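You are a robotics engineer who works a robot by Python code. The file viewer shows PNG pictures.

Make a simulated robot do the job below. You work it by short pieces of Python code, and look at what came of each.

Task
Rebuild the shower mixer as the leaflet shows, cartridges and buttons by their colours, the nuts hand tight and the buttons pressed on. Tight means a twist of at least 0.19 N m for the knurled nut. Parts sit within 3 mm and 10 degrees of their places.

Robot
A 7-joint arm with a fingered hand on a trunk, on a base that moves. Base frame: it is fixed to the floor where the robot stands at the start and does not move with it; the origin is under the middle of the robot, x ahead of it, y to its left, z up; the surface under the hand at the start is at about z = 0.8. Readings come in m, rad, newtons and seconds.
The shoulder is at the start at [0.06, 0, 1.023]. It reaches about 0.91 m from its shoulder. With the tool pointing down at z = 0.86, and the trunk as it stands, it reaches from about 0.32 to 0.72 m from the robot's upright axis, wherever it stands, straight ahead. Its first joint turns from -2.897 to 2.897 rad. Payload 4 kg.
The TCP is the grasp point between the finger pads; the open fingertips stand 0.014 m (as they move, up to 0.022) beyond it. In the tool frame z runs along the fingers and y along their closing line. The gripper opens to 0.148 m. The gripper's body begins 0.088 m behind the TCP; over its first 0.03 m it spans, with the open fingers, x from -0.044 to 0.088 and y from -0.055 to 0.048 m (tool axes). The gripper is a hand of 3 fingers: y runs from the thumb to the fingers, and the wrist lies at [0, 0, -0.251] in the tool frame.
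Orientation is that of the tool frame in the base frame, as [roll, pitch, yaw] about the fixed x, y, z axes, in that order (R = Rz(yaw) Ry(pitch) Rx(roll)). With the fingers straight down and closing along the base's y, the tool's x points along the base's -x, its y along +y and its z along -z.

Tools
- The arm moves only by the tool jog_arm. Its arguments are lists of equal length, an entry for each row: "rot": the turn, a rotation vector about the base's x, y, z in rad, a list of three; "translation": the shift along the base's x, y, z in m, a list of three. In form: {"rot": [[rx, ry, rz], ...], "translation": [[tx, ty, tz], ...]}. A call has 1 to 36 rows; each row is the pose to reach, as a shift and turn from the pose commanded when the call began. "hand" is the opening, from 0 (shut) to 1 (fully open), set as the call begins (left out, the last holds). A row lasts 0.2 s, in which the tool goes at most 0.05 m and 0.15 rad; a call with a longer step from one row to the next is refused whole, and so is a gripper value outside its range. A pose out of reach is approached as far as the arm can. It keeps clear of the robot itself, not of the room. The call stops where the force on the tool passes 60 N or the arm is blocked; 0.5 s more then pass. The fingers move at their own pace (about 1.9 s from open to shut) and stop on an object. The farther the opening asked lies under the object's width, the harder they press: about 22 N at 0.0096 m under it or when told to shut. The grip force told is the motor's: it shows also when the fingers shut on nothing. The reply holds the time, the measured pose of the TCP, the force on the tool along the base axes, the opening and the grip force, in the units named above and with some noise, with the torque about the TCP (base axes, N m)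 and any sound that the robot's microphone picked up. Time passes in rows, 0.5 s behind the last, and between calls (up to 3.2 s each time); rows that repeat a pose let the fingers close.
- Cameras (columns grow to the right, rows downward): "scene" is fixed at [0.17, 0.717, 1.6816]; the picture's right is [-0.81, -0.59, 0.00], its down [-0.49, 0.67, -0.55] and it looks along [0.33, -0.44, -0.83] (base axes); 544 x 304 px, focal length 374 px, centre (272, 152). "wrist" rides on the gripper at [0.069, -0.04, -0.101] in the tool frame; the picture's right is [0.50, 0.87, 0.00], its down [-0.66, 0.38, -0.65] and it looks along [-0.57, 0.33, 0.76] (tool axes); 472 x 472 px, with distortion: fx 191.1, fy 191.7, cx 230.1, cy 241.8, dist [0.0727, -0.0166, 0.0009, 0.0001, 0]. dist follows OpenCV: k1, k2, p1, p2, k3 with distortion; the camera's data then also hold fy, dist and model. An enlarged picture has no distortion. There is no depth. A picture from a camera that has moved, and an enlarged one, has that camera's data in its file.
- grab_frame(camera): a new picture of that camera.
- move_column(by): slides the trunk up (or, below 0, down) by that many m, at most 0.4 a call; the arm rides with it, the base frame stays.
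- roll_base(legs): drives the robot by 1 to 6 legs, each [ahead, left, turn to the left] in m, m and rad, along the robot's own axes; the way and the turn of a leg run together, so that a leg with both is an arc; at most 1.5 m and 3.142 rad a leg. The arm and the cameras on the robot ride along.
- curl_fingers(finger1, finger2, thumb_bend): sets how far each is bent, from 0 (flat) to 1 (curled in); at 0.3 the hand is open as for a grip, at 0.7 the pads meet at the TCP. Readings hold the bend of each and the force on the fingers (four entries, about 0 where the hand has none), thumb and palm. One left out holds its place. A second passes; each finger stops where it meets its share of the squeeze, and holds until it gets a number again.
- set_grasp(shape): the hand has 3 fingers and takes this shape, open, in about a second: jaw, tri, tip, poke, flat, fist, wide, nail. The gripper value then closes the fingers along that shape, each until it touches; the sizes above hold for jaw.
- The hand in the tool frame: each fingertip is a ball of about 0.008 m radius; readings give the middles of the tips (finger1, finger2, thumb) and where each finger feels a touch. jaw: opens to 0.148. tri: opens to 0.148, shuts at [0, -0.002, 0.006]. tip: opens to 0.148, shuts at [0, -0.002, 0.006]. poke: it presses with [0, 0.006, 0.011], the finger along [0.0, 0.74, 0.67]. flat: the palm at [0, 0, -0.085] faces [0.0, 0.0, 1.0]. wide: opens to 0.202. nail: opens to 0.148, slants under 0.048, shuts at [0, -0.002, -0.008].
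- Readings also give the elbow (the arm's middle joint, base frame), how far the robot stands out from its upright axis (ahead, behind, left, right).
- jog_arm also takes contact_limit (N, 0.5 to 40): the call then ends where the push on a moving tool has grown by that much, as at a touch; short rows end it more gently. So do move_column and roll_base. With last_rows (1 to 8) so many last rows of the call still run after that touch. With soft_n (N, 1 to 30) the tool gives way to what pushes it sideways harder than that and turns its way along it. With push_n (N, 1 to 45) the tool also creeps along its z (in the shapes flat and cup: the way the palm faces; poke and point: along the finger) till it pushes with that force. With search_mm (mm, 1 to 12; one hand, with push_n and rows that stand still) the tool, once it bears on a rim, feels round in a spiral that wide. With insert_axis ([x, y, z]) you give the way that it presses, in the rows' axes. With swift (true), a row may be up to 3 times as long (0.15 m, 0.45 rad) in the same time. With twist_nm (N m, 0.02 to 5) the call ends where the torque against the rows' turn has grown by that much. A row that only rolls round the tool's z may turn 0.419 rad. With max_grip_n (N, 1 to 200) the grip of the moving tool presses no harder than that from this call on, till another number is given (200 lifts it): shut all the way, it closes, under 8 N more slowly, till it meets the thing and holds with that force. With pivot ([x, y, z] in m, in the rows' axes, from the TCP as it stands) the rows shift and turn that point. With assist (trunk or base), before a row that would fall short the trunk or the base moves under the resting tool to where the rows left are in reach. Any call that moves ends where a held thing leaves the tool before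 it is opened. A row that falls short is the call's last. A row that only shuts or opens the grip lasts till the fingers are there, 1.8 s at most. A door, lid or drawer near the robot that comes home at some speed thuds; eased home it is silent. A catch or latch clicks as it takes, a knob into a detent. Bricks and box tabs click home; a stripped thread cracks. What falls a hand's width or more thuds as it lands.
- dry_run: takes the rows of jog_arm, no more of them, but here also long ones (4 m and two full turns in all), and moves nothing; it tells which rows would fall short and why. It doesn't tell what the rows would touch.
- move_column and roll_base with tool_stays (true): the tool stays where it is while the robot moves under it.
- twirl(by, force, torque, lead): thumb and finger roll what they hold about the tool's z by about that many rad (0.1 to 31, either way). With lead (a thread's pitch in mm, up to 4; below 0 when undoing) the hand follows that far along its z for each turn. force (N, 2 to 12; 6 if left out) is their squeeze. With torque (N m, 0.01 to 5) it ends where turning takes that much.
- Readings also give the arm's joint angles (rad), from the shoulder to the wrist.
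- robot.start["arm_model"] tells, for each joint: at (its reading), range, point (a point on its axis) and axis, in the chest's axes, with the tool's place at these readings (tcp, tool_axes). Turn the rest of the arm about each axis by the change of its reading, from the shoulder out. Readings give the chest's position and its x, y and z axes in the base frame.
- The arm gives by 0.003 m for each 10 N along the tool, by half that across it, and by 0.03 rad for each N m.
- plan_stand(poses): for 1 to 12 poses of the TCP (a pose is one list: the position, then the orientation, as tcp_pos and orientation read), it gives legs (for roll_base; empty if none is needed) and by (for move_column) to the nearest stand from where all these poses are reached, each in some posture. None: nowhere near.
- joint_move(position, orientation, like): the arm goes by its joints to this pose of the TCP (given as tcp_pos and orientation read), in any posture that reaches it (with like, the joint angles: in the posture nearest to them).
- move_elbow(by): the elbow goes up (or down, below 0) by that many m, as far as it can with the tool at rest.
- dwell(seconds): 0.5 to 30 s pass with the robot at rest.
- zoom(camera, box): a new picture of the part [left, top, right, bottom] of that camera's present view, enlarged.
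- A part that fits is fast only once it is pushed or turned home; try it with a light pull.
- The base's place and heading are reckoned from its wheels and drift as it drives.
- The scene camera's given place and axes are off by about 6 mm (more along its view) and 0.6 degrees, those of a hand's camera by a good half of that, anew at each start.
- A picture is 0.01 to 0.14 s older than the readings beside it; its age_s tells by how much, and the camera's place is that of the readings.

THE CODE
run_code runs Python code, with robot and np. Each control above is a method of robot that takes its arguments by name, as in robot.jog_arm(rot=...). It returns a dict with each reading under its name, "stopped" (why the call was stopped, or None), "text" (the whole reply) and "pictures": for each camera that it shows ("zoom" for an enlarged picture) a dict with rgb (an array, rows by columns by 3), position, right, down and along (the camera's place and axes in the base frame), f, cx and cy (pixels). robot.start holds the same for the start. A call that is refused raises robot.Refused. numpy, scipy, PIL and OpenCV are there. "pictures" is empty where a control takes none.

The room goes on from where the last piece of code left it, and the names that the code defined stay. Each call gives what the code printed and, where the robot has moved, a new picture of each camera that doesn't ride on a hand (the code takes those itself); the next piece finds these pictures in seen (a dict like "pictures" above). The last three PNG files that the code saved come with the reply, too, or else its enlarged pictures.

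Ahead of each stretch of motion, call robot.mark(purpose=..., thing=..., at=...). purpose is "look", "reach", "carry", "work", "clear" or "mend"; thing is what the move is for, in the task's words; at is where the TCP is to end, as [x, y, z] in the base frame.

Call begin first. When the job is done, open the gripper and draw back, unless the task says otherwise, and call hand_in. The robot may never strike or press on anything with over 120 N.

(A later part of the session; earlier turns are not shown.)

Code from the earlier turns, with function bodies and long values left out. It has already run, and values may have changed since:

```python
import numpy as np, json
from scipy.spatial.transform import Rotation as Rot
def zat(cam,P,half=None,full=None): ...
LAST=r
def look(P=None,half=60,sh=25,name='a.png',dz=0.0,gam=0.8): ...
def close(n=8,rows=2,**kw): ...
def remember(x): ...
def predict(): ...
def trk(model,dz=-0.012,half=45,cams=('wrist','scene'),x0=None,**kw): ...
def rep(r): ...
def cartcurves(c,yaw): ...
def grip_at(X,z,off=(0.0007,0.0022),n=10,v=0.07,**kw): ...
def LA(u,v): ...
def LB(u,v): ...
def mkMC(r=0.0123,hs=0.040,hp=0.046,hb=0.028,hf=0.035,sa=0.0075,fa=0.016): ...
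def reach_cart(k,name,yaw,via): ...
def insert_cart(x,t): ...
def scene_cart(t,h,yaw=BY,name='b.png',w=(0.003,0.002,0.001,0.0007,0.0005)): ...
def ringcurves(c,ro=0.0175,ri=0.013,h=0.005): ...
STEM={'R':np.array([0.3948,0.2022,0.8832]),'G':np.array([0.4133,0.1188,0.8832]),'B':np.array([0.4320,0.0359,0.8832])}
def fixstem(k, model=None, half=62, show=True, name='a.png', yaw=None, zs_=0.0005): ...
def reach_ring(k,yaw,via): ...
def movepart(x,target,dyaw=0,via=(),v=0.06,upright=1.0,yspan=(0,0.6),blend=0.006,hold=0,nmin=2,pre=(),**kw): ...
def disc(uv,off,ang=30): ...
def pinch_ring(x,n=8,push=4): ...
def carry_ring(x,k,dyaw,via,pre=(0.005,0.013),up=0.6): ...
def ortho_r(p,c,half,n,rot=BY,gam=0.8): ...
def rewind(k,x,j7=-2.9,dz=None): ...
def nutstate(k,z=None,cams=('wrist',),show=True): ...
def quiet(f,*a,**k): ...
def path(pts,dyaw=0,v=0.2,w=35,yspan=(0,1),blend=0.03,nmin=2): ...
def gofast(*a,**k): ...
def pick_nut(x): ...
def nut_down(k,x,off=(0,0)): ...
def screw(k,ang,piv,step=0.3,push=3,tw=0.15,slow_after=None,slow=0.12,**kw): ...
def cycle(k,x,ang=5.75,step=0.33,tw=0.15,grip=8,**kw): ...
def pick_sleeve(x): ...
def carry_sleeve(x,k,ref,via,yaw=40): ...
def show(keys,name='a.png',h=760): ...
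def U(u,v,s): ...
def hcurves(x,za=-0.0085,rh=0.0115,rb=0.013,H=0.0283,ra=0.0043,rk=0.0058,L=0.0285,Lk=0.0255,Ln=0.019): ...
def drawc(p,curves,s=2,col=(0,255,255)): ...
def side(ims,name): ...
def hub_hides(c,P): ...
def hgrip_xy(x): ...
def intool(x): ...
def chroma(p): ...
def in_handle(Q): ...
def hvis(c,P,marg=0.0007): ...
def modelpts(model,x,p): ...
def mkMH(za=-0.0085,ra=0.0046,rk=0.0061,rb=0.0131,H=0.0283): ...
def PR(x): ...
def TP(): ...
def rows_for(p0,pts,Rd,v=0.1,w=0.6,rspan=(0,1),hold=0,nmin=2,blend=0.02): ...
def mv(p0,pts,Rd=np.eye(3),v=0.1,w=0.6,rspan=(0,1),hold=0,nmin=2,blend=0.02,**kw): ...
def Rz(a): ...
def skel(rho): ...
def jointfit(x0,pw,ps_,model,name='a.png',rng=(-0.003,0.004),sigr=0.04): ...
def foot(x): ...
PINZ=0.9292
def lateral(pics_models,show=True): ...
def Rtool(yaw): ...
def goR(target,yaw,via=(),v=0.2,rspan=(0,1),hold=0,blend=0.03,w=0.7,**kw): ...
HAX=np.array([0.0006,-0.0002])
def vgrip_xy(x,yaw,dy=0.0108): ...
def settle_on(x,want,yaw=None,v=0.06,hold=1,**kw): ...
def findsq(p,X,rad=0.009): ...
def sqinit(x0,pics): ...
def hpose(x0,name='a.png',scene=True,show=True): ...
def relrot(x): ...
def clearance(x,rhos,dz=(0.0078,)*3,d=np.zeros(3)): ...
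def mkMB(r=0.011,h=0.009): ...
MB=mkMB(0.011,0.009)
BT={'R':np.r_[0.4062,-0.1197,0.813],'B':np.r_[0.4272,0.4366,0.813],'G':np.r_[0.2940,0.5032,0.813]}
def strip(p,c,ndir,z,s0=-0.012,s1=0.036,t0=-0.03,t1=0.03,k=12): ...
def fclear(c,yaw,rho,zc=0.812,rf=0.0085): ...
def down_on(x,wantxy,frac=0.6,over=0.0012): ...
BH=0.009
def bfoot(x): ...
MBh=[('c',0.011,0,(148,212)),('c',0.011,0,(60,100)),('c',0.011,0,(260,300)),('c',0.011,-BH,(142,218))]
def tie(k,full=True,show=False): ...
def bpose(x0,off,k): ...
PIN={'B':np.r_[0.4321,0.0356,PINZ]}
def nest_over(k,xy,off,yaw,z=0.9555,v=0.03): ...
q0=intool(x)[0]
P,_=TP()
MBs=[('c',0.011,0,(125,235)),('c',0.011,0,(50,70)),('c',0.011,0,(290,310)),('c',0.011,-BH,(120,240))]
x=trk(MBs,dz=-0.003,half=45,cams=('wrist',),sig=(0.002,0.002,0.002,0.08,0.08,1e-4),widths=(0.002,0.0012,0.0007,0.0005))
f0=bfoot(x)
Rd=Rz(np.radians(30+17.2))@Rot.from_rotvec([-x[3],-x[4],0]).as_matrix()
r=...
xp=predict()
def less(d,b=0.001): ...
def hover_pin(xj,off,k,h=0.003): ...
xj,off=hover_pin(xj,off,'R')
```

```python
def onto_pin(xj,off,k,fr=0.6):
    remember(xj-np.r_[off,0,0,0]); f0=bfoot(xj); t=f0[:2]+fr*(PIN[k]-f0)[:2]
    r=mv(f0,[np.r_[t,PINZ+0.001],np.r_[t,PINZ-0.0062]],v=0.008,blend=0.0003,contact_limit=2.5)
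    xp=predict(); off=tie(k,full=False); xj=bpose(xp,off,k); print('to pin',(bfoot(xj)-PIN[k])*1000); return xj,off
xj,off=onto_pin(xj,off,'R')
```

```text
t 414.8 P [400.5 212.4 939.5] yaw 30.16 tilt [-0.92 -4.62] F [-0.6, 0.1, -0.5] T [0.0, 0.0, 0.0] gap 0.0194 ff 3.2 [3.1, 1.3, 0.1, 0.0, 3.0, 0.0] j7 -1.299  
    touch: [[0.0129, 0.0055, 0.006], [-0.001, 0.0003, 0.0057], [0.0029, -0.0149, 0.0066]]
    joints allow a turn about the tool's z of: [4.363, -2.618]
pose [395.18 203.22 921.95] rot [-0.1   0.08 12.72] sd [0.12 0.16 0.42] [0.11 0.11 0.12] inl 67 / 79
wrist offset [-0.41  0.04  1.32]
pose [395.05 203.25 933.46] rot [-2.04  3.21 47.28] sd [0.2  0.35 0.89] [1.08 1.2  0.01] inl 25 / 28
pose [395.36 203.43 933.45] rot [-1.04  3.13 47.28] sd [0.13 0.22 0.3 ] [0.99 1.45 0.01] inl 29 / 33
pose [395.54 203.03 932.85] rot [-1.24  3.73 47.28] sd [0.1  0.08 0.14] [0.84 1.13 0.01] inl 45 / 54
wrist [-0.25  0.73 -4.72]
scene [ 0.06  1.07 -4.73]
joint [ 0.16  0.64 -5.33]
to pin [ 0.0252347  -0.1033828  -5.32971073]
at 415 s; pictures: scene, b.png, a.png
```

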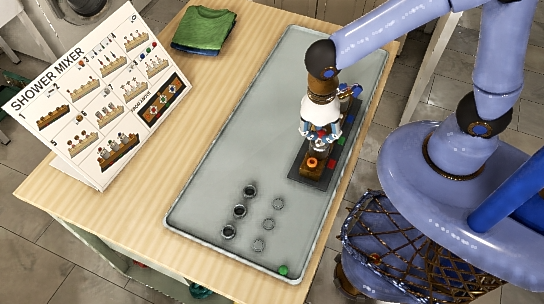

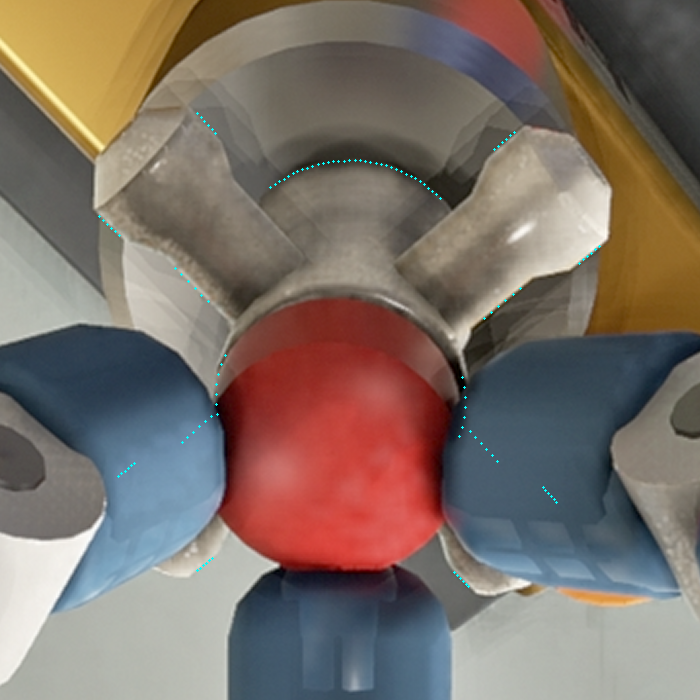

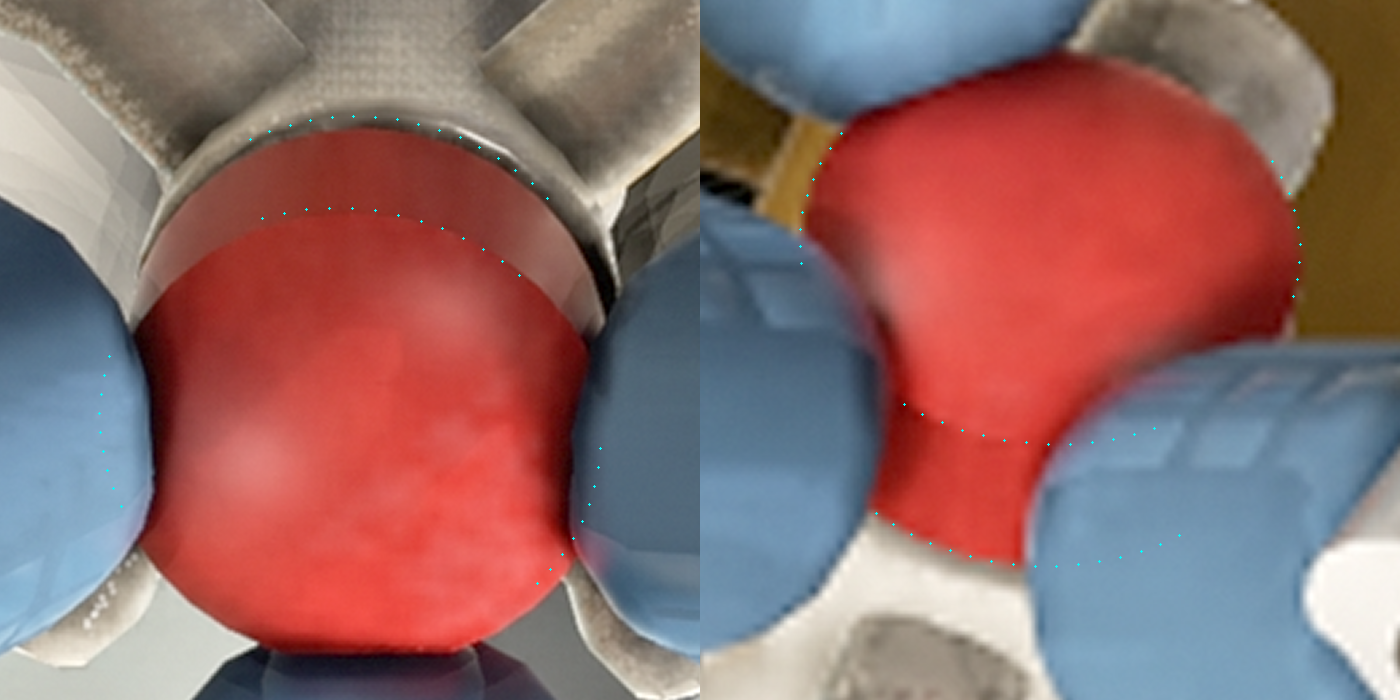

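```python
def let_go_and_nest(k,yaw=30):
    robot.mark(purpose='clear',thing={'R':'red','G':'green'}[k]+' button',at=[PIN[k][0],PIN[k][1],0.956])
    tr=[[0,0,0],[0,0,0],[0,0,0.005],[0,0,0.0165]]
    r=robot.jog_arm(rot=[[0,0,0]]*4,translation=tr,hand=0.035/0.148); rep(r); print(r['fingertips'])
    off=tie(k,full=False); xj=bpose(np.r_[PIN[k][:2],0.9328,0,0,0]-np.r_[off,0,0,0],off,k); e=bfoot(xj)-PIN[k]; print('to pin',e*1000)
    if np.linalg.norm(e[:2])>0.0015 or e[2]>-0.004: return
    robot.mark(purpose='work',thing={'R':'red','G':'green'}[k]+' button: press it on',at=[PIN[k][0],PIN[k][1],0.951])
    r=nest_over(k,PIN[k][:2],off,yaw); print(r['fingertips'])
    off=tie(k,full=False); P,R=TP(); print('nest',(P+off+R@np.r_[HAX,0.012]-PIN[k])*1000)
    pw=zat('wrist',np.r_[PIN[k][:2],0.936],40); ps_=zat('scene',np.r_[PIN[k][:2],0.936],12)
    side([drawc(pw,[],2),drawc(ps_,[],3).crop((350,0,1300,912))],'c.png')
let_go_and_nest('R')
```

```text
t 416.8 P [399.5 211.5 956.8] yaw 30.19 tilt [-0.85 -4.56] F [-0.3, -0.2, -0.2] T [-0.04, 0.0, 0.0] gap 0.035 ff 0.0 [0.0, 0.0, 0.0, 0.0, 0.0, 0.0] j7 -1.318  
    joints allow a turn about the tool's z of: [4.363, -1.745]
[[0.0207, 0.012, 0.0061], [-0.022, 0.0131, 0.006], [-0.0002, -0.0244, 0.0059]]
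pose [395.24 203.02 922.44] rot [-0.1   0.08 12.82] sd [0.13 0.17 0.51] [0.11 0.11 0.12] inl 76 / 89
wrist offset [-0.47  0.24  0.83]
pose [395.26 202.85 933.27] rot [-1.07  1.42 -0.  ] sd [0.13 0.17 0.52] [0.97 1.07 0.01] inl 44 / 45
pose [395.2  203.55 933.25] rot [ 0.39  1.86 -0.  ] sd [0.12 0.21 0.3 ] [0.92 1.18 0.01] inl 37 / 40
pose [395.43 203.07 932.56] rot [-0.08  2.23 -0.  ] sd [0.06 0.05 0.1 ] [0.66 0.76 0.01] inl 80 / 81
wrist [ 0.24  0.48 -4.93]
scene [ 0.11  1.41 -4.94]
joint [ 0.28  0.85 -5.63]
to pin [ 0.15210115  0.11461281 -5.63090405]
t 417.9 P [397.  203.3 954.6] yaw 29.63 tilt [ 0.03 -0.03] F [-0.3, 0.5, 0.4] T [-0.01, -0.02, -0.01] gap 0.0091 ff 0.2 [0.1, 0.1, 0.0, 0.0, 0.0, 0.0] j7 -1.424  
    joints allow a turn about the tool's z of: [4.363, -1.571]
[[0.0116, 0.0066, 0.0058], [-0.0107, 0.0071, 0.0053], [0.0001, -0.012, 0.0061]]
pose [396.56 203.85 922.22] rot [-0.07  0.05 11.68] sd [0.16 0.24 0.52] [0.11 0.11 0.17] inl 48 / 62
wrist offset [-1.79 -0.59  1.05]
nest [-0.11902583 -0.7391292  14.42824423]
at 418 s; pictures: scene, a.png, b.png, c.png
```

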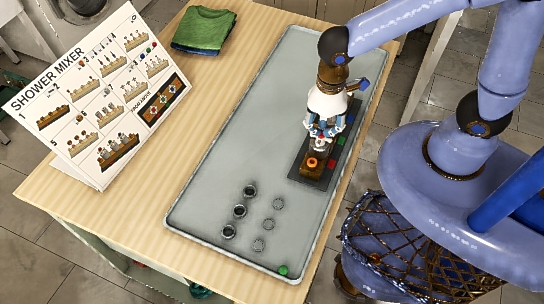

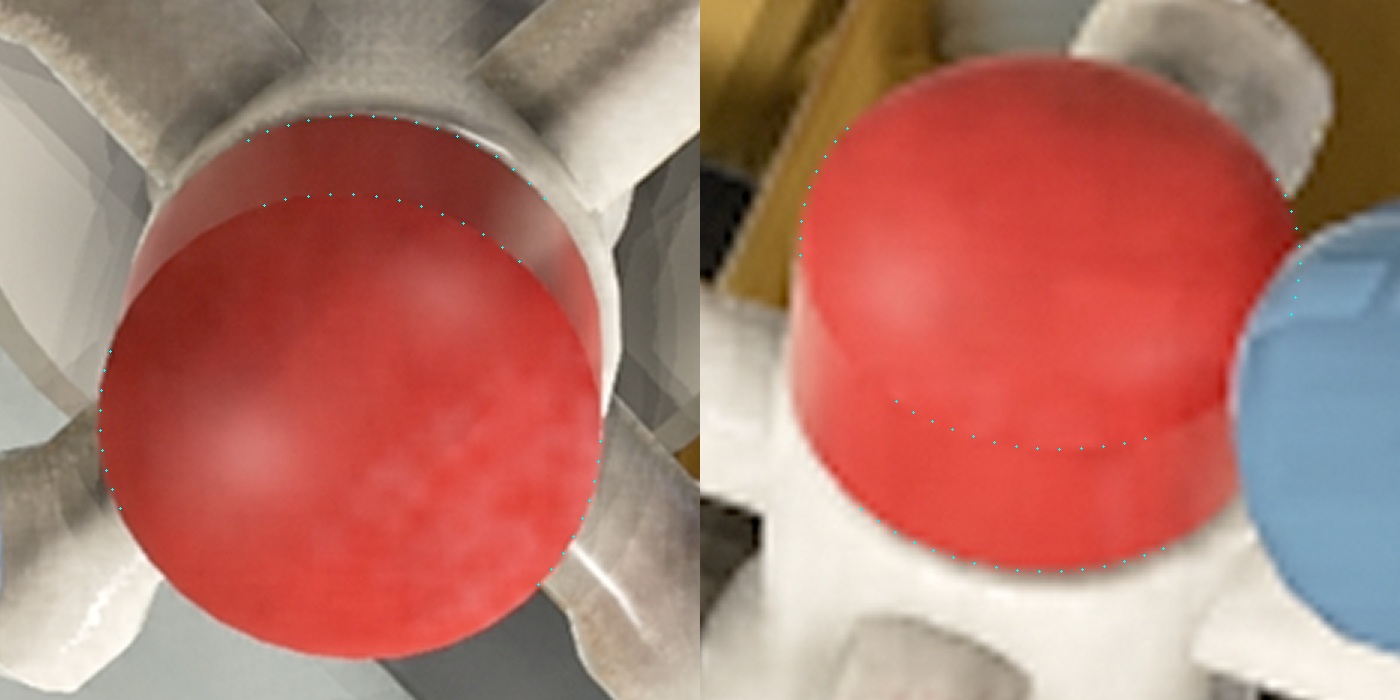

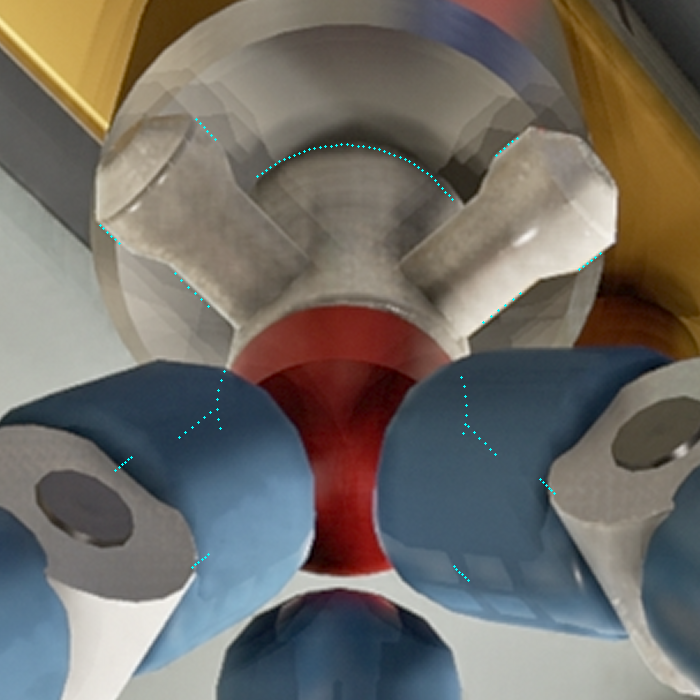

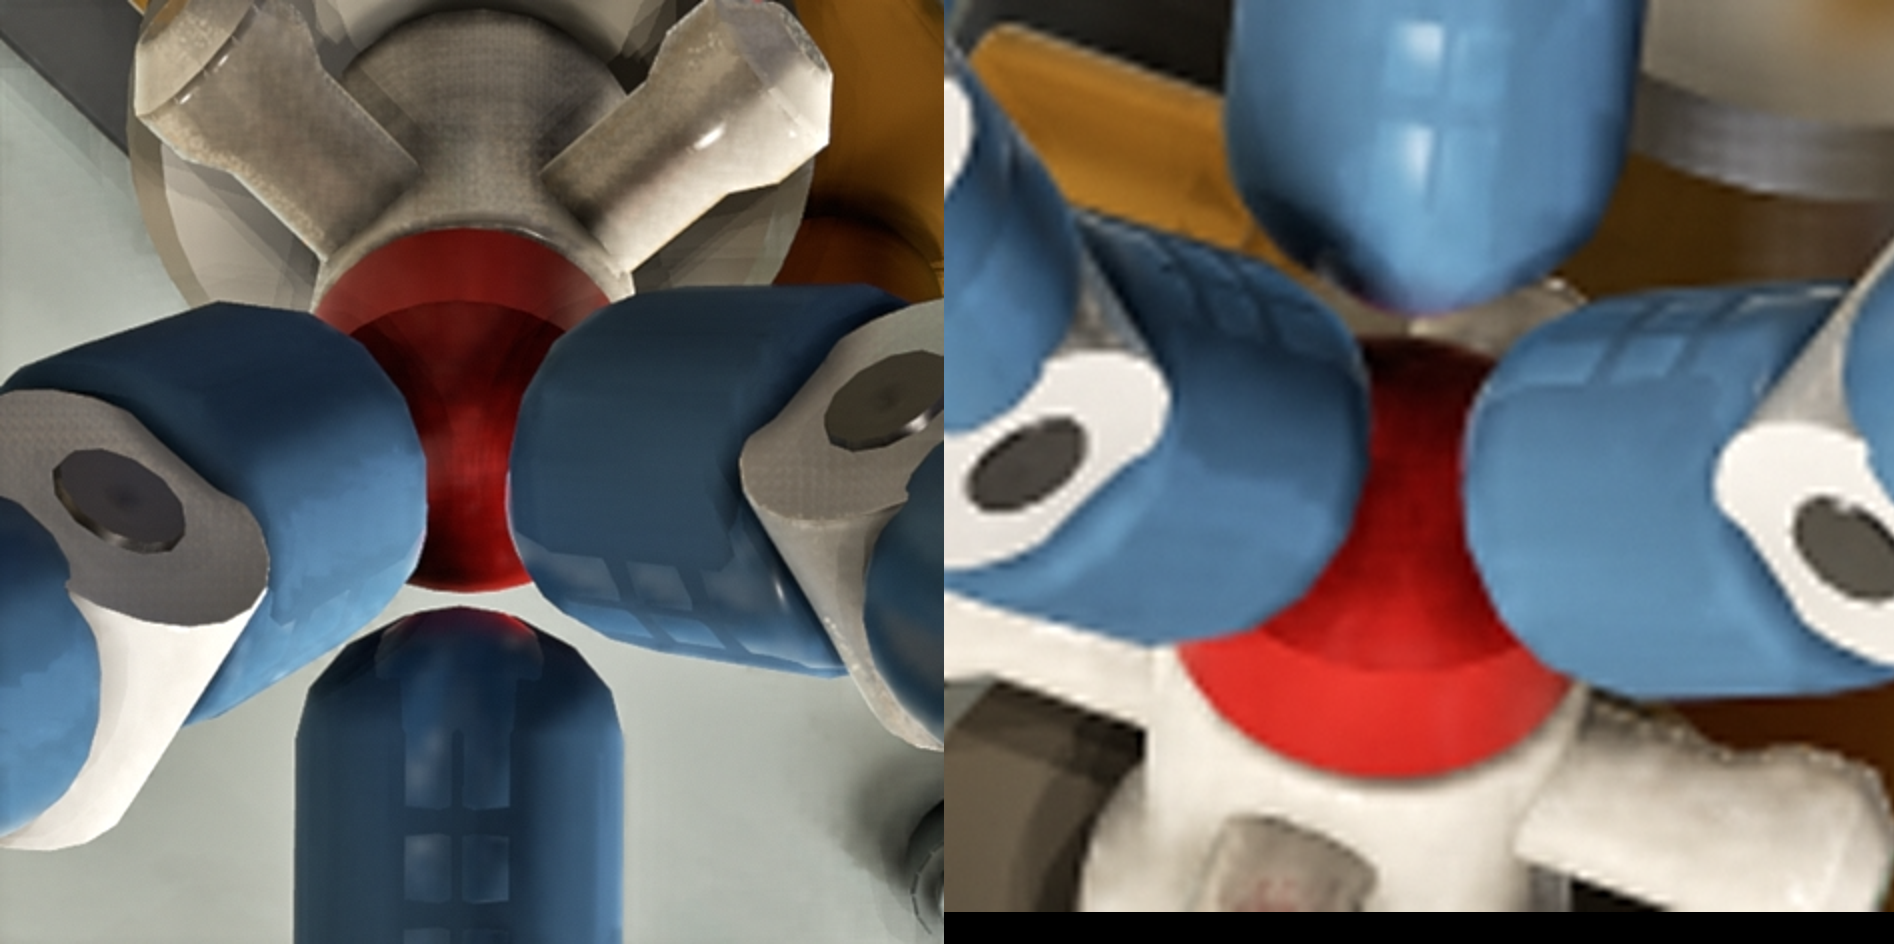

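```python
r=robot.jog_arm(rot=[[0,0,0]]*4,translation=[[0,0,0]]*4,push_n=20); rep(r); print(r.get('heard'))
```

```text
t 419.1 P [398.4 203.5 951.7] yaw 29.69 tilt [0.42 0.09] F [1.4, -0.2, 19.4] T [-0.02, -0.01, 0.0] gap 0.0001 ff 4.9 [0.0, 0.0, 0.0, 0.0, 0.0, 0.0] j7 -1.417  
    mean force: [0.35, -0.25, 15.26]
    joints allow a turn about the tool's z of: [4.363, -1.571]
    heard: snap
snap
at 419 s; pictures: scene
```

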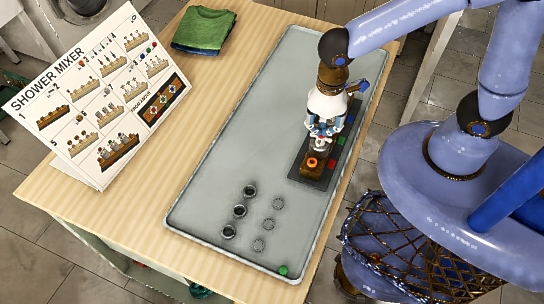

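```python
P,_=TP()
robot.mark(purpose='clear',thing='red button',at=[P[0],P[1],P[2]+0.015])
mv(P,[P+[0,0,0.020]],v=0.06)
off=tie('R',full=False); xj=bpose(np.r_[PIN['R'][:2],0.9325,0,0,0]-np.r_[off,0,0,0],off,'R')
WG=HAX+np.array([0,0.008]); yg=12.63
g=BT['G'][:2]-(Rtool(yg)@np.r_[WG,0])[:2]
robot.mark(purpose='reach',thing='green button',at=[g[0],g[1],0.821])
goR([g[0],g[1],0.845],yg,via=[[0.325,0.41,0.94]],rspan=(0.0,0.75),hand=0.033/0.148,hold=1,v=0.18)
x=trk(MB,dz=-0.003,half=40,x0=np.r_[BT['G'],0,0,0],cams=('wrist',),sig=(0.002,0.002,0.001,0.002,0.002,1e-4))
look(x[:3],half=100,sh=25,name='c.png'); print(WG*1000)
```

```text
t 420.0 P [396.2 202.9 965.6] yaw 29.53 tilt [-0.05 -0.08] F [-0.1, 0.5, -0.4] T [0.01, 0.0, 0.01] gap 0.0001 ff 9.6 [0.0, 0.0, 0.1, 0.0, 0.0, 0.0] j7 -1.433  
    joints allow a turn about the tool's z of: [4.363, -1.571]
pose [394.55 202.36 922.48] rot [-0.09  0.05 12.85] sd [0.15 0.23 0.54] [0.11 0.11 0.12] inl 69 / 81
wrist offset [0.22 0.91 0.79]
pose [395.15 203.03 932.51] rot [-0.44 -0.3   0.  ] sd [0.24 0.35 0.89] [0.97 1.2  0.01] inl 29 / 30
pose [394.96 202.61 932.52] rot [ 0.63 -0.   -0.  ] sd [0.13 0.22 0.3 ] [0.92 1.38 0.01] inl 30 / 31
pose [394.92 202.9  933.  ] rot [ 0.04 -0.2   0.  ] sd [0.08 0.06 0.1 ] [0.64 0.87 0.01] inl 56 / 59
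wrist [ 0.4   0.76 -5.69]
scene [ 0.16  0.51 -5.68]
joint [ 0.16  0.71 -5.2 ]
t 422.7 P [298.4 495.9 842.4] yaw 12.86 tilt [ 0.14 -0.21] F [0.9, 0.1, 0.4] T [-0.02, 0.0, 0.01] gap 0.0328 ff 0.0 [0.0, 0.0, 0.1, 0.0, 0.0, 0.0] j7 -0.319  
    joints allow a turn about the tool's z of: [4.189, -3.142]
pred [294.  503.2 813. ] [0. 0. 0.]
pose [296.25 503.09 812.44] rot [ 0. -0. -0.] sd [0.25 0.24 0.68] [0.11 0.11 0.01] inl 61 / 62
in tool [ 0.54  7.65 29.97]
[0.6 7.8]
at 423 s; pictures: scene, a.png, b.png, c.png
```

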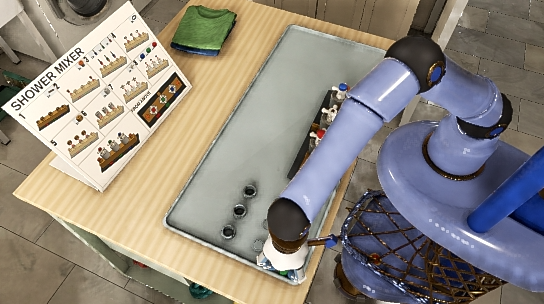

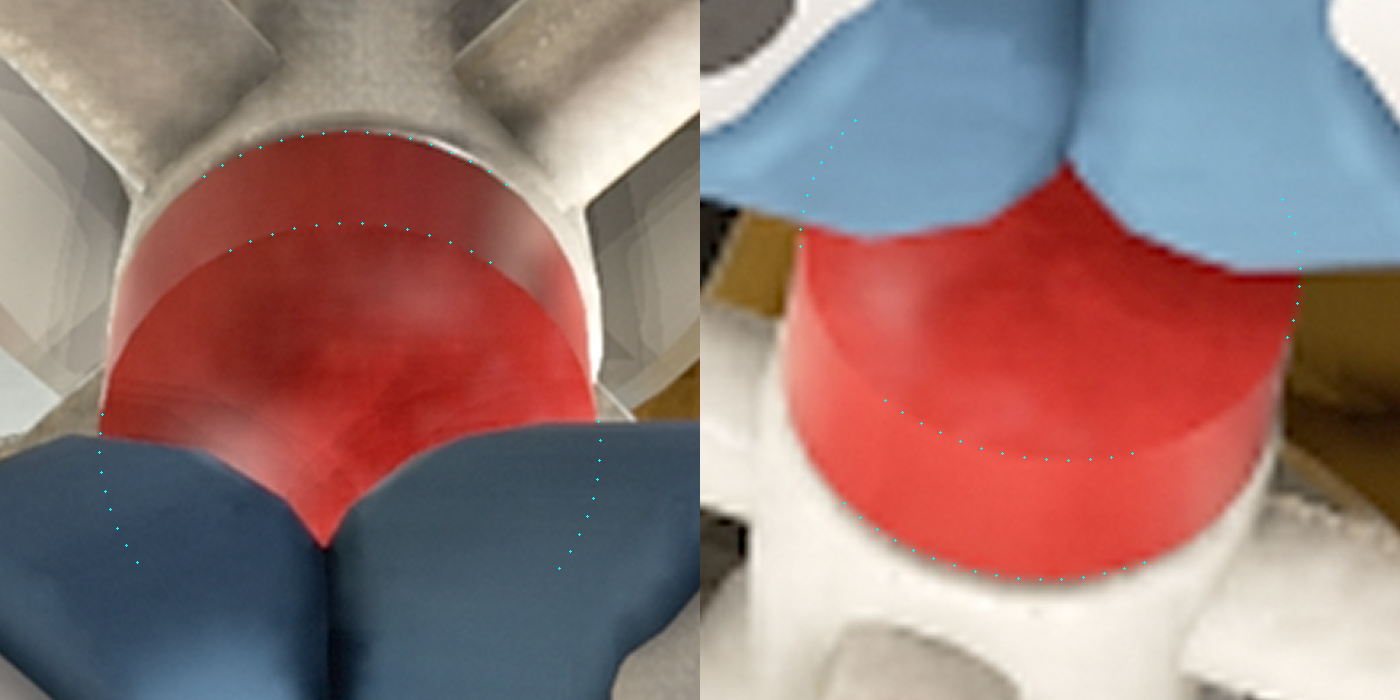

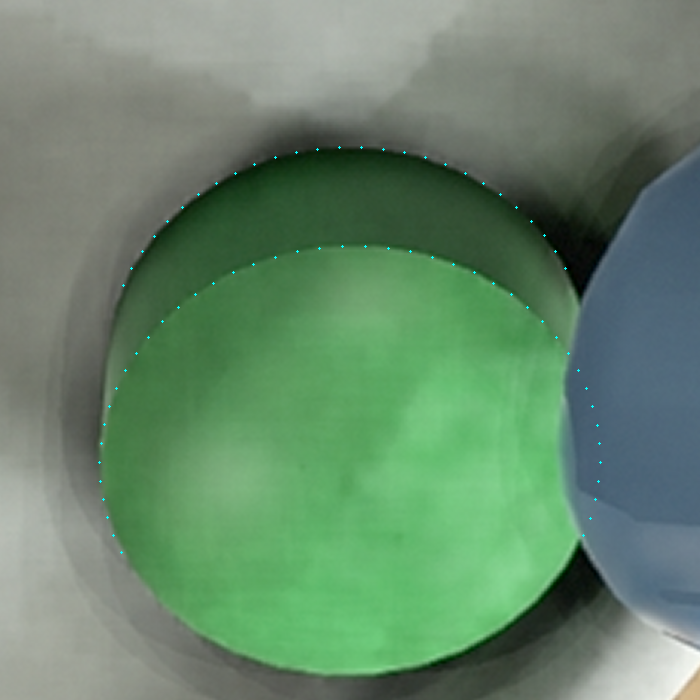

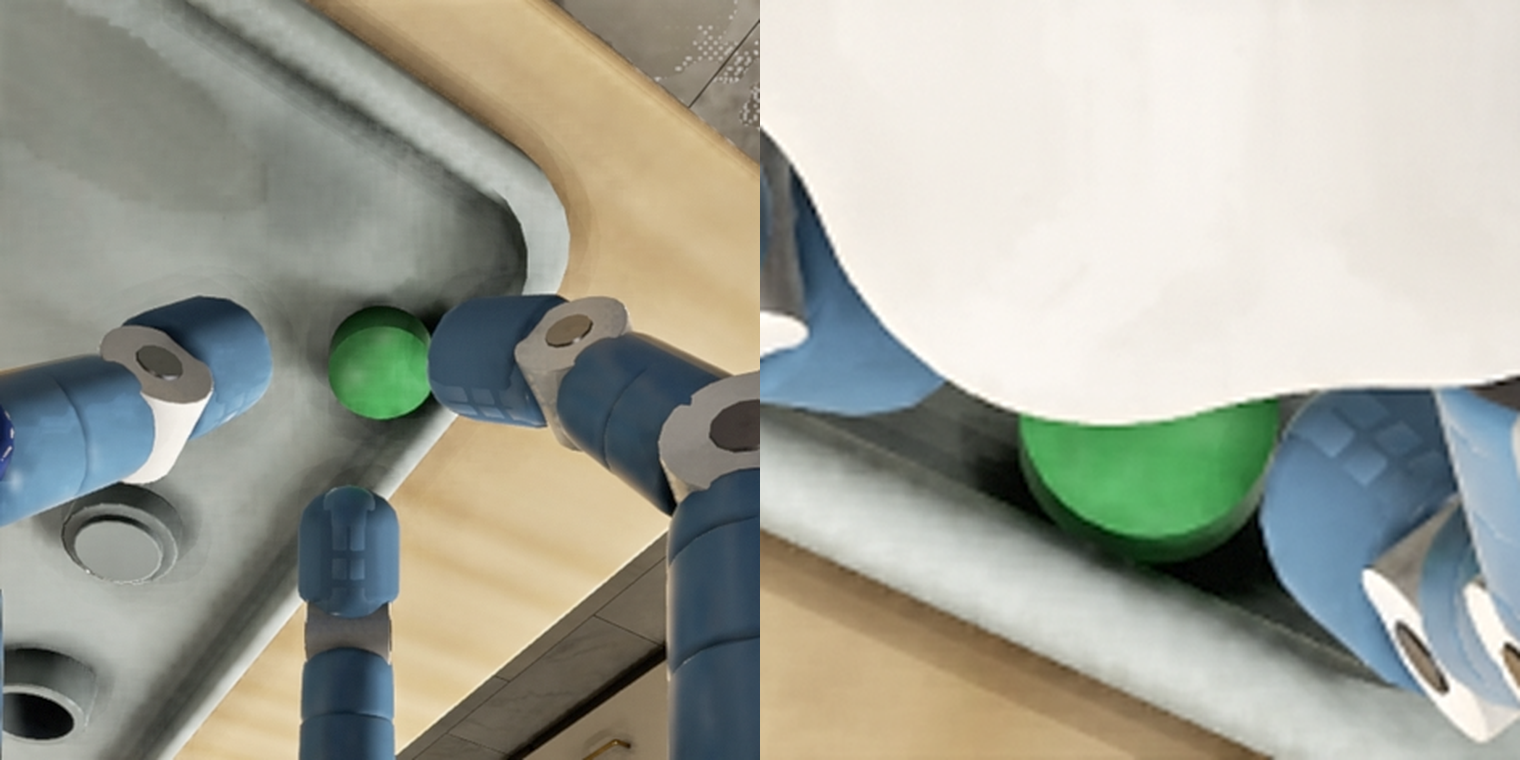

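```python
r=down_on(x,WG,frac=0.5,over=0.0012)
x=trk(MB,dz=-0.003,half=45,x0=x,cams=('wrist',),sig=(0.002,0.002,0.002,0.002,0.002,1e-4))
look(x[:3],half=90,sh=26)
```

```text
t 424.4 P [296.4 494.4 823.9] yaw 12.74 tilt [ 0.05 -0.24] F [-0.2, -0.9, 1.0] T [0.03, 0.0, 0.01] gap 0.0327 ff 0.0 [0.7, 0.5, 0.0, 0.0, 0.0, 0.0] j7 -0.307 STOP: stopped in row 5: the force on the tool changed by as much as was asked; the commanded pose now lies on the row's line, as far along as the tool got
    touch: [[0.0236, 0.0195, 0.008], [-0.0223, 0.0194, 0.0075], -]
    joints allow a turn about the tool's z of: [4.189, -3.142]
    stopped in row 5: the force on the tool changed by as much as was asked; the commanded pose now lies on the row's line, as far along as the tool got
pred [296.25 503.09 812.44] [ 0. -0. -0.]
pose [295.04 501.93 813.17] rot [ 0.  0. -0.] sd [0.24 0.24 0.55] [0.11 0.11 0.01] inl 63 / 67
in tool [-0.38  7.69 10.73]
at 424 s; pictures: scene, b.png, a.png
```

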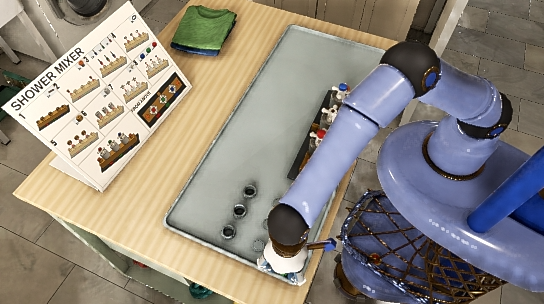

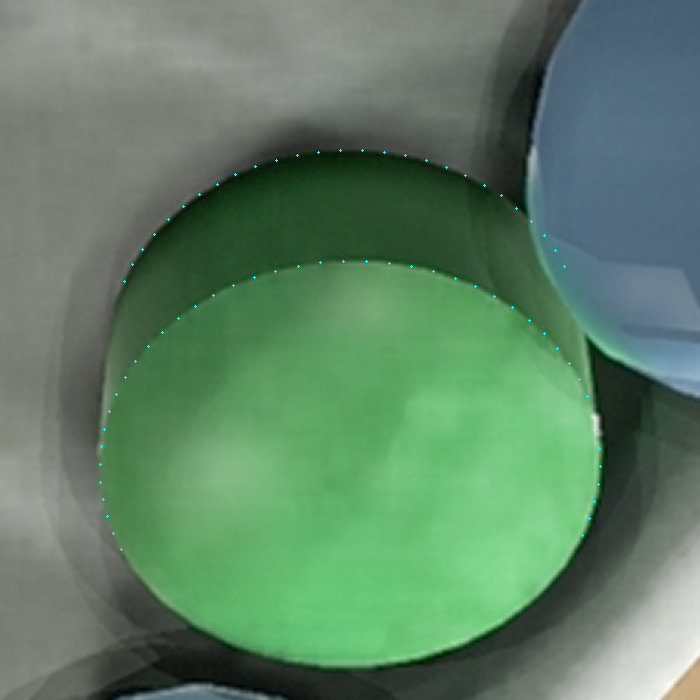

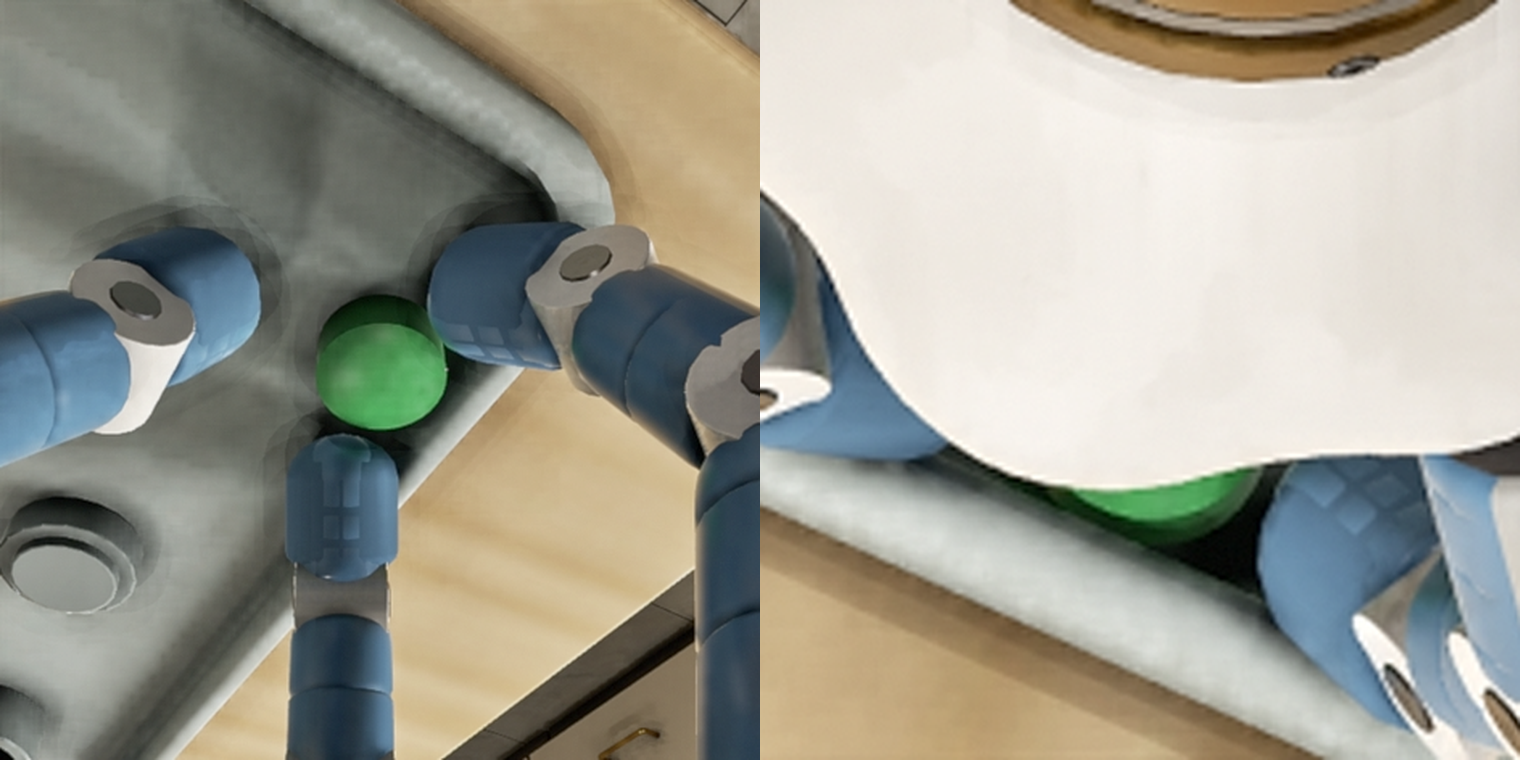

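```python
P,R=TP(); d=R@np.array([-0.0004,-0.0005,0])
tr=[d,d+[0,0,-0.0012],d+[0,0,-0.0024],d+[0,0,-0.0035]]
r=robot.jog_arm(rot=[[0,0,0]]*4,translation=np.array(tr).tolist(),hand=0.029/0.148,contact_limit=3,max_grip_n=3.5); rep(r); print(r['fingertips'])
x=trk(MB,dz=-0.003,half=45,x0=x,cams=('wrist',),sig=(0.002,0.002,0.002,0.002,0.002,1e-4))
```

```text
t 425.7 P [298.2 493.6 820. ] yaw 12.79 tilt [ 0.16 -0.21] F [0.4, -1.3, 1.9] T [0.01, -0.01, -0.01] gap 0.0291 ff 0.0 [0.8, 1.0, 0.1, 0.1, 0.0, 0.0] j7 -0.309  
    touch: [[0.0238, 0.0195, 0.0052], [-0.0237, 0.02, 0.0054], -]
    joints allow a turn about the tool's z of: [4.189, -3.142]
[[0.0203, 0.0108, 0.006], [-0.0189, 0.0103, 0.0061], [-0.0002, -0.0227, 0.0064]]
pred [295.04 501.93 813.17] [ 0.  0. -0.]
pose [296.11 500.74 812.25] rot [ 0.  0. -0.] sd [0.24 0.24 0.54] [0.11 0.11 0.01] inl 59 / 66
in tool [0.48 7.47 7.69]
at 426 s; pictures: scene, b.png
```

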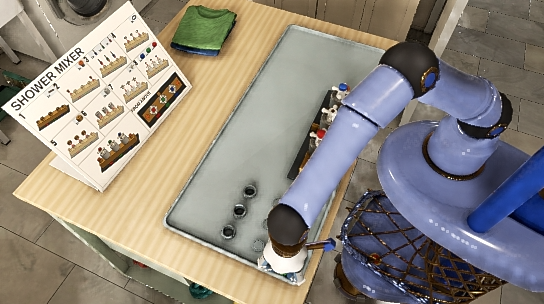

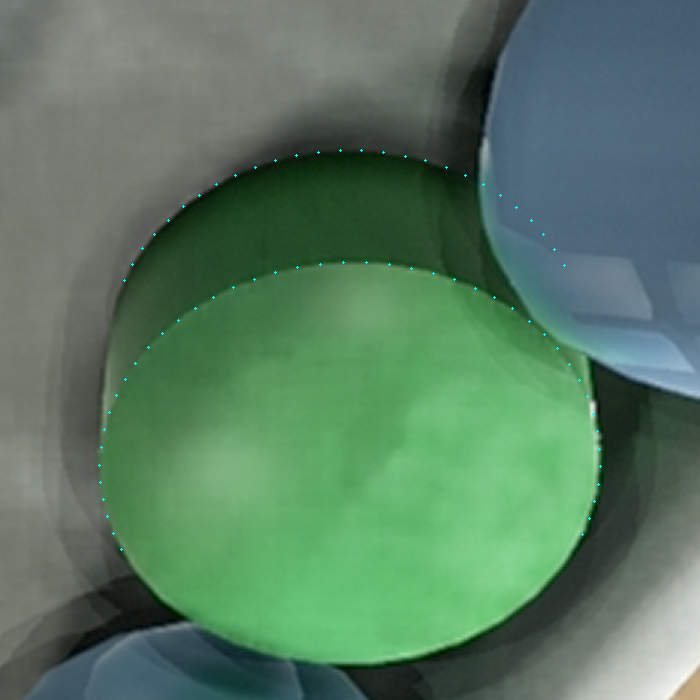

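```python
close(3.5,5); print(LAST['fingertips'],LAST['bend'])
x=trk(MBh,dz=-0.003,half=45,x0=x,cams=('wrist',),sig=(0.003,0.003,0.001,0.05,0.05,1e-4),widths=(0.002,0.0012,0.0007,0.0005))
look(x[:3],half=70,sh=22)
```

```text
t 427.7 P [298.  494.  819.7] yaw 12.81 tilt [ 0.16 -0.23] F [-0.3, 0.7, 0.2] T [0.01, 0.02, 0.03] gap 0.0142 ff 3.5 [3.8, 4.2, 0.1, 0.0, 3.0, 0.0] j7 -0.309  
    mean force: [-0.15, -0.14, 1.3]
    touch: [[0.0109, 0.008, 0.0058], [-0.0113, 0.0076, 0.0074], [0.0002, -0.0039, 0.0054]]
    joints allow a turn about the tool's z of: [4.189, -3.142]
[[0.0171, 0.0081, 0.006], [-0.0171, 0.0086, 0.0051], [0.0001, -0.0104, 0.005]] [0.64, 0.64, 0.68]
pred [296.11 500.74 812.25] [ 0.  0. -0.]
pose [295.83 501.08 812.08] rot [-0.44 -0.62  0.  ] sd [0.22 0.23 0.46] [1.01 1.2  0.01] inl 37 / 39
in tool [0.54 7.45 7.63]
at 428 s; pictures: scene, b.png, a.png
```

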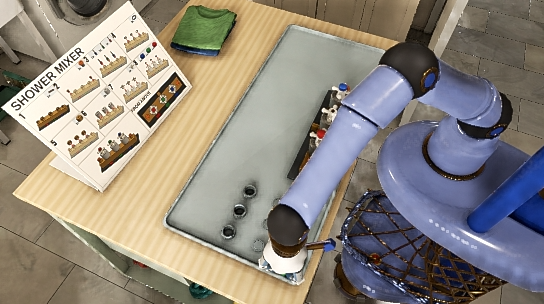

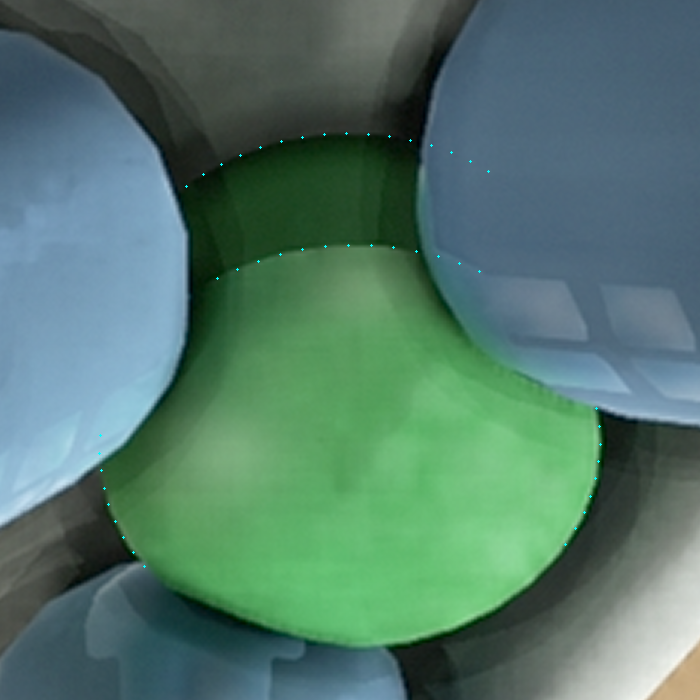

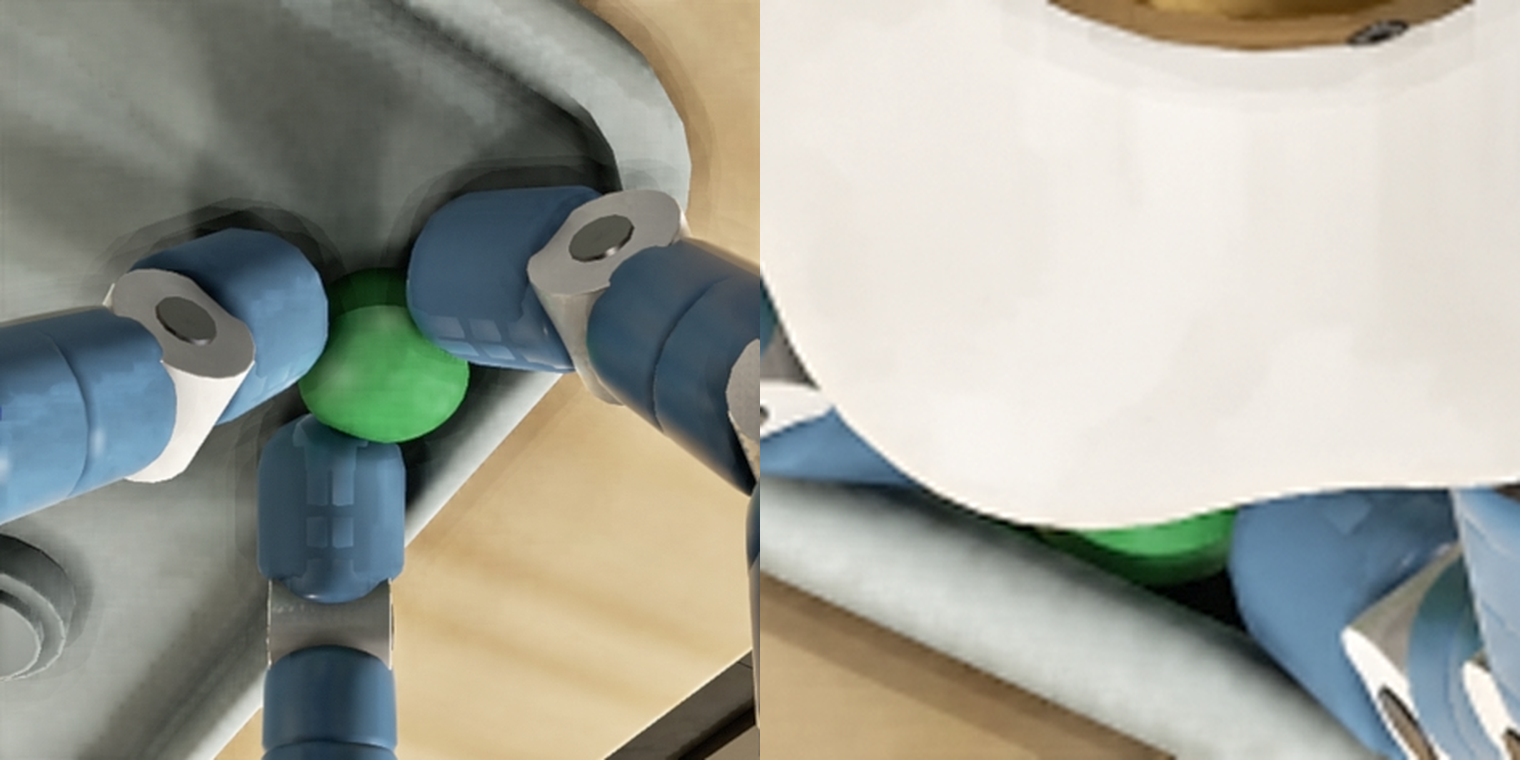

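```python
remember(x); q0=intool(x)[0]
robot.mark(purpose='carry',thing='green button to the green handle',at=[STEM['G'][0]+0.004,STEM['G'][1]-0.007,0.941])
P,R=TP()
r=mv(P,[P+[0.0003,-0.001,0.012]],v=0.025,hold=1); print(r['fingertips'])
x=trk(MBh,dz=-0.003,half=45,cams=('wrist',),sig=(0.002,0.002,0.002,0.08,0.08,1e-4),widths=(0.002,0.0012,0.0007,0.0005))
print((intool(x)[0]-q0)*1000)
```

```text
t 428.8 P [297.3 493.8 832.3] yaw 12.84 tilt [ 0.1  -0.18] F [-0.4, -0.3, -0.3] T [-0.05, 0.01, 0.02] gap 0.0141 ff 3.9 [3.4, 3.6, 0.1, 0.0, 2.9, 0.0] j7 -0.316  
    touch: [[0.011, 0.0081, 0.0062], [-0.0109, 0.0081, 0.0067], [0.0004, -0.0032, 0.0059]]
    joints allow a turn about the tool's z of: [4.189, -3.142]
[[0.0171, 0.0081, 0.006], [-0.0171, 0.0086, 0.0051], [0.0001, -0.0104, 0.005]]
pred [295.1  500.89 824.68] [-0.39 -0.57  0.03]
pose [295.27 501.13 824.24] rot [-1.15 -0.78  0.03] sd [0.23 0.24 0.49] [1.08 1.29 0.01] inl 39 / 40
in tool [0.32 7.64 8.07]
[-0.21724977  0.19559078  0.44300588]
at 429 s; pictures: scene, b.png
```

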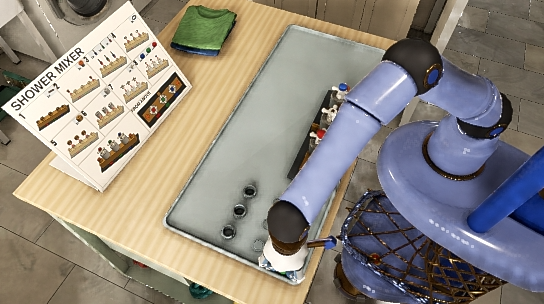

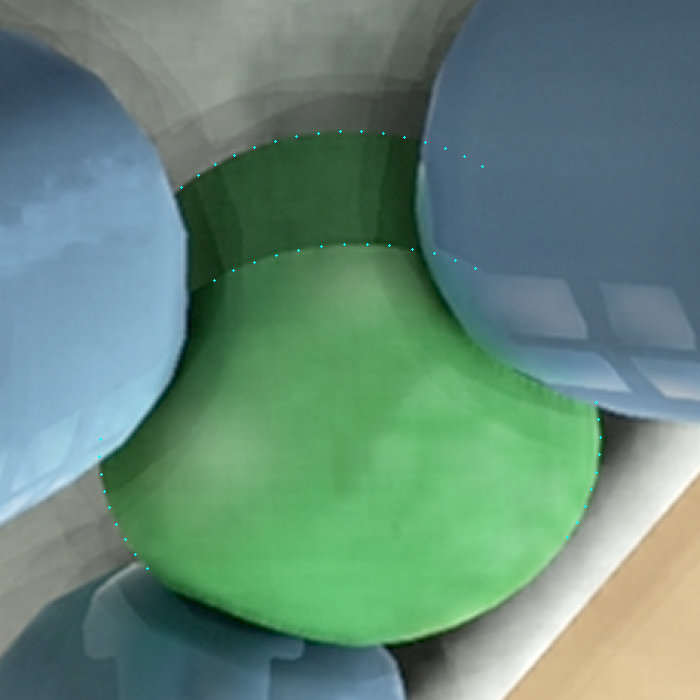

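```python
remember(x); f0=bfoot(x)
Rd=Rz(np.radians(30-12.84))@Rot.from_rotvec([-x[3],-x[4],0]).as_matrix()
r=mv(f0,[f0+[0.003,-0.012,0.04],np.array([0.352,0.33,0.953]),np.r_[STEM['G'][:2],0.952]],Rd,v=0.18,rspan=(0.1,0.85),blend=0.04,hold=1); print(r['fingertips'])
xp=predict(); print((bfoot(xp)-np.r_[STEM['G'][:2],PINZ])*1000)
off=tie('G',show=True); xj=bpose(xp,off,'G'); print(intool(xj-np.r_[off,0,0,0])[0]*1000)
```

```text
t 432.1 P [417.1 114.5 967. ] yaw 30.14 tilt [-0.8   1.02] F [-0.5, 0.2, 0.2] T [-0.01, -0.01, 0.0] gap 0.0129 ff 3.5 [3.5, 3.7, 0.0, 0.0, 2.3, 0.1] j7 -1.772  
    touch: [[0.0109, 0.0097, 0.0071], [-0.0106, 0.0075, 0.0077], [0.0, -0.0043, 0.0056]]
    joints allow a turn about the tool's z of: [4.712, -1.222]
[[0.0171, 0.0101, 0.0063], [-0.0153, 0.0085, 0.0056], [0.0001, -0.0104, 0.005]]
[-0.3537552   2.30592279 20.90286182]
pose [412.41 119.59 923.27] rot [-0.19  0.06 12.26] sd [0.08 0.17 0.2 ] [0.29 0.19 0.19] inl 116 / 131
pose [413.65 119.63 922.39] rot [-0.16  0.06 12.21] sd [0.14 0.25 0.52] [0.11 0.11 0.18] inl 76 / 84
wrist offset [-1.24 -0.04  0.87]
pose [411.4  121.31 959.59] rot [-0.62  0.38 17.32] sd [0.15 0.28 0.46] [0.78 1.3  0.01] inl 38 / 40
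pose [411.6  120.82 959.59] rot [-0.03  1.98 17.32] sd [0.14 0.25 0.3 ] [0.96 1.19 0.01] inl 31 / 32
pose [411.41 121.08 959.91] rot [-0.1   1.93 17.32] sd [0.07 0.05 0.08] [0.58 0.92 0.01] inl 68 / 70
wrist [-1.96  2.41 21.39]
scene [-2.02  2.02 21.4 ]
joint [-2.19  2.26 21.71]
[0.51857902 7.82862707 8.14320903]
at 432 s; pictures: scene, c.png, b.png, a.png
```

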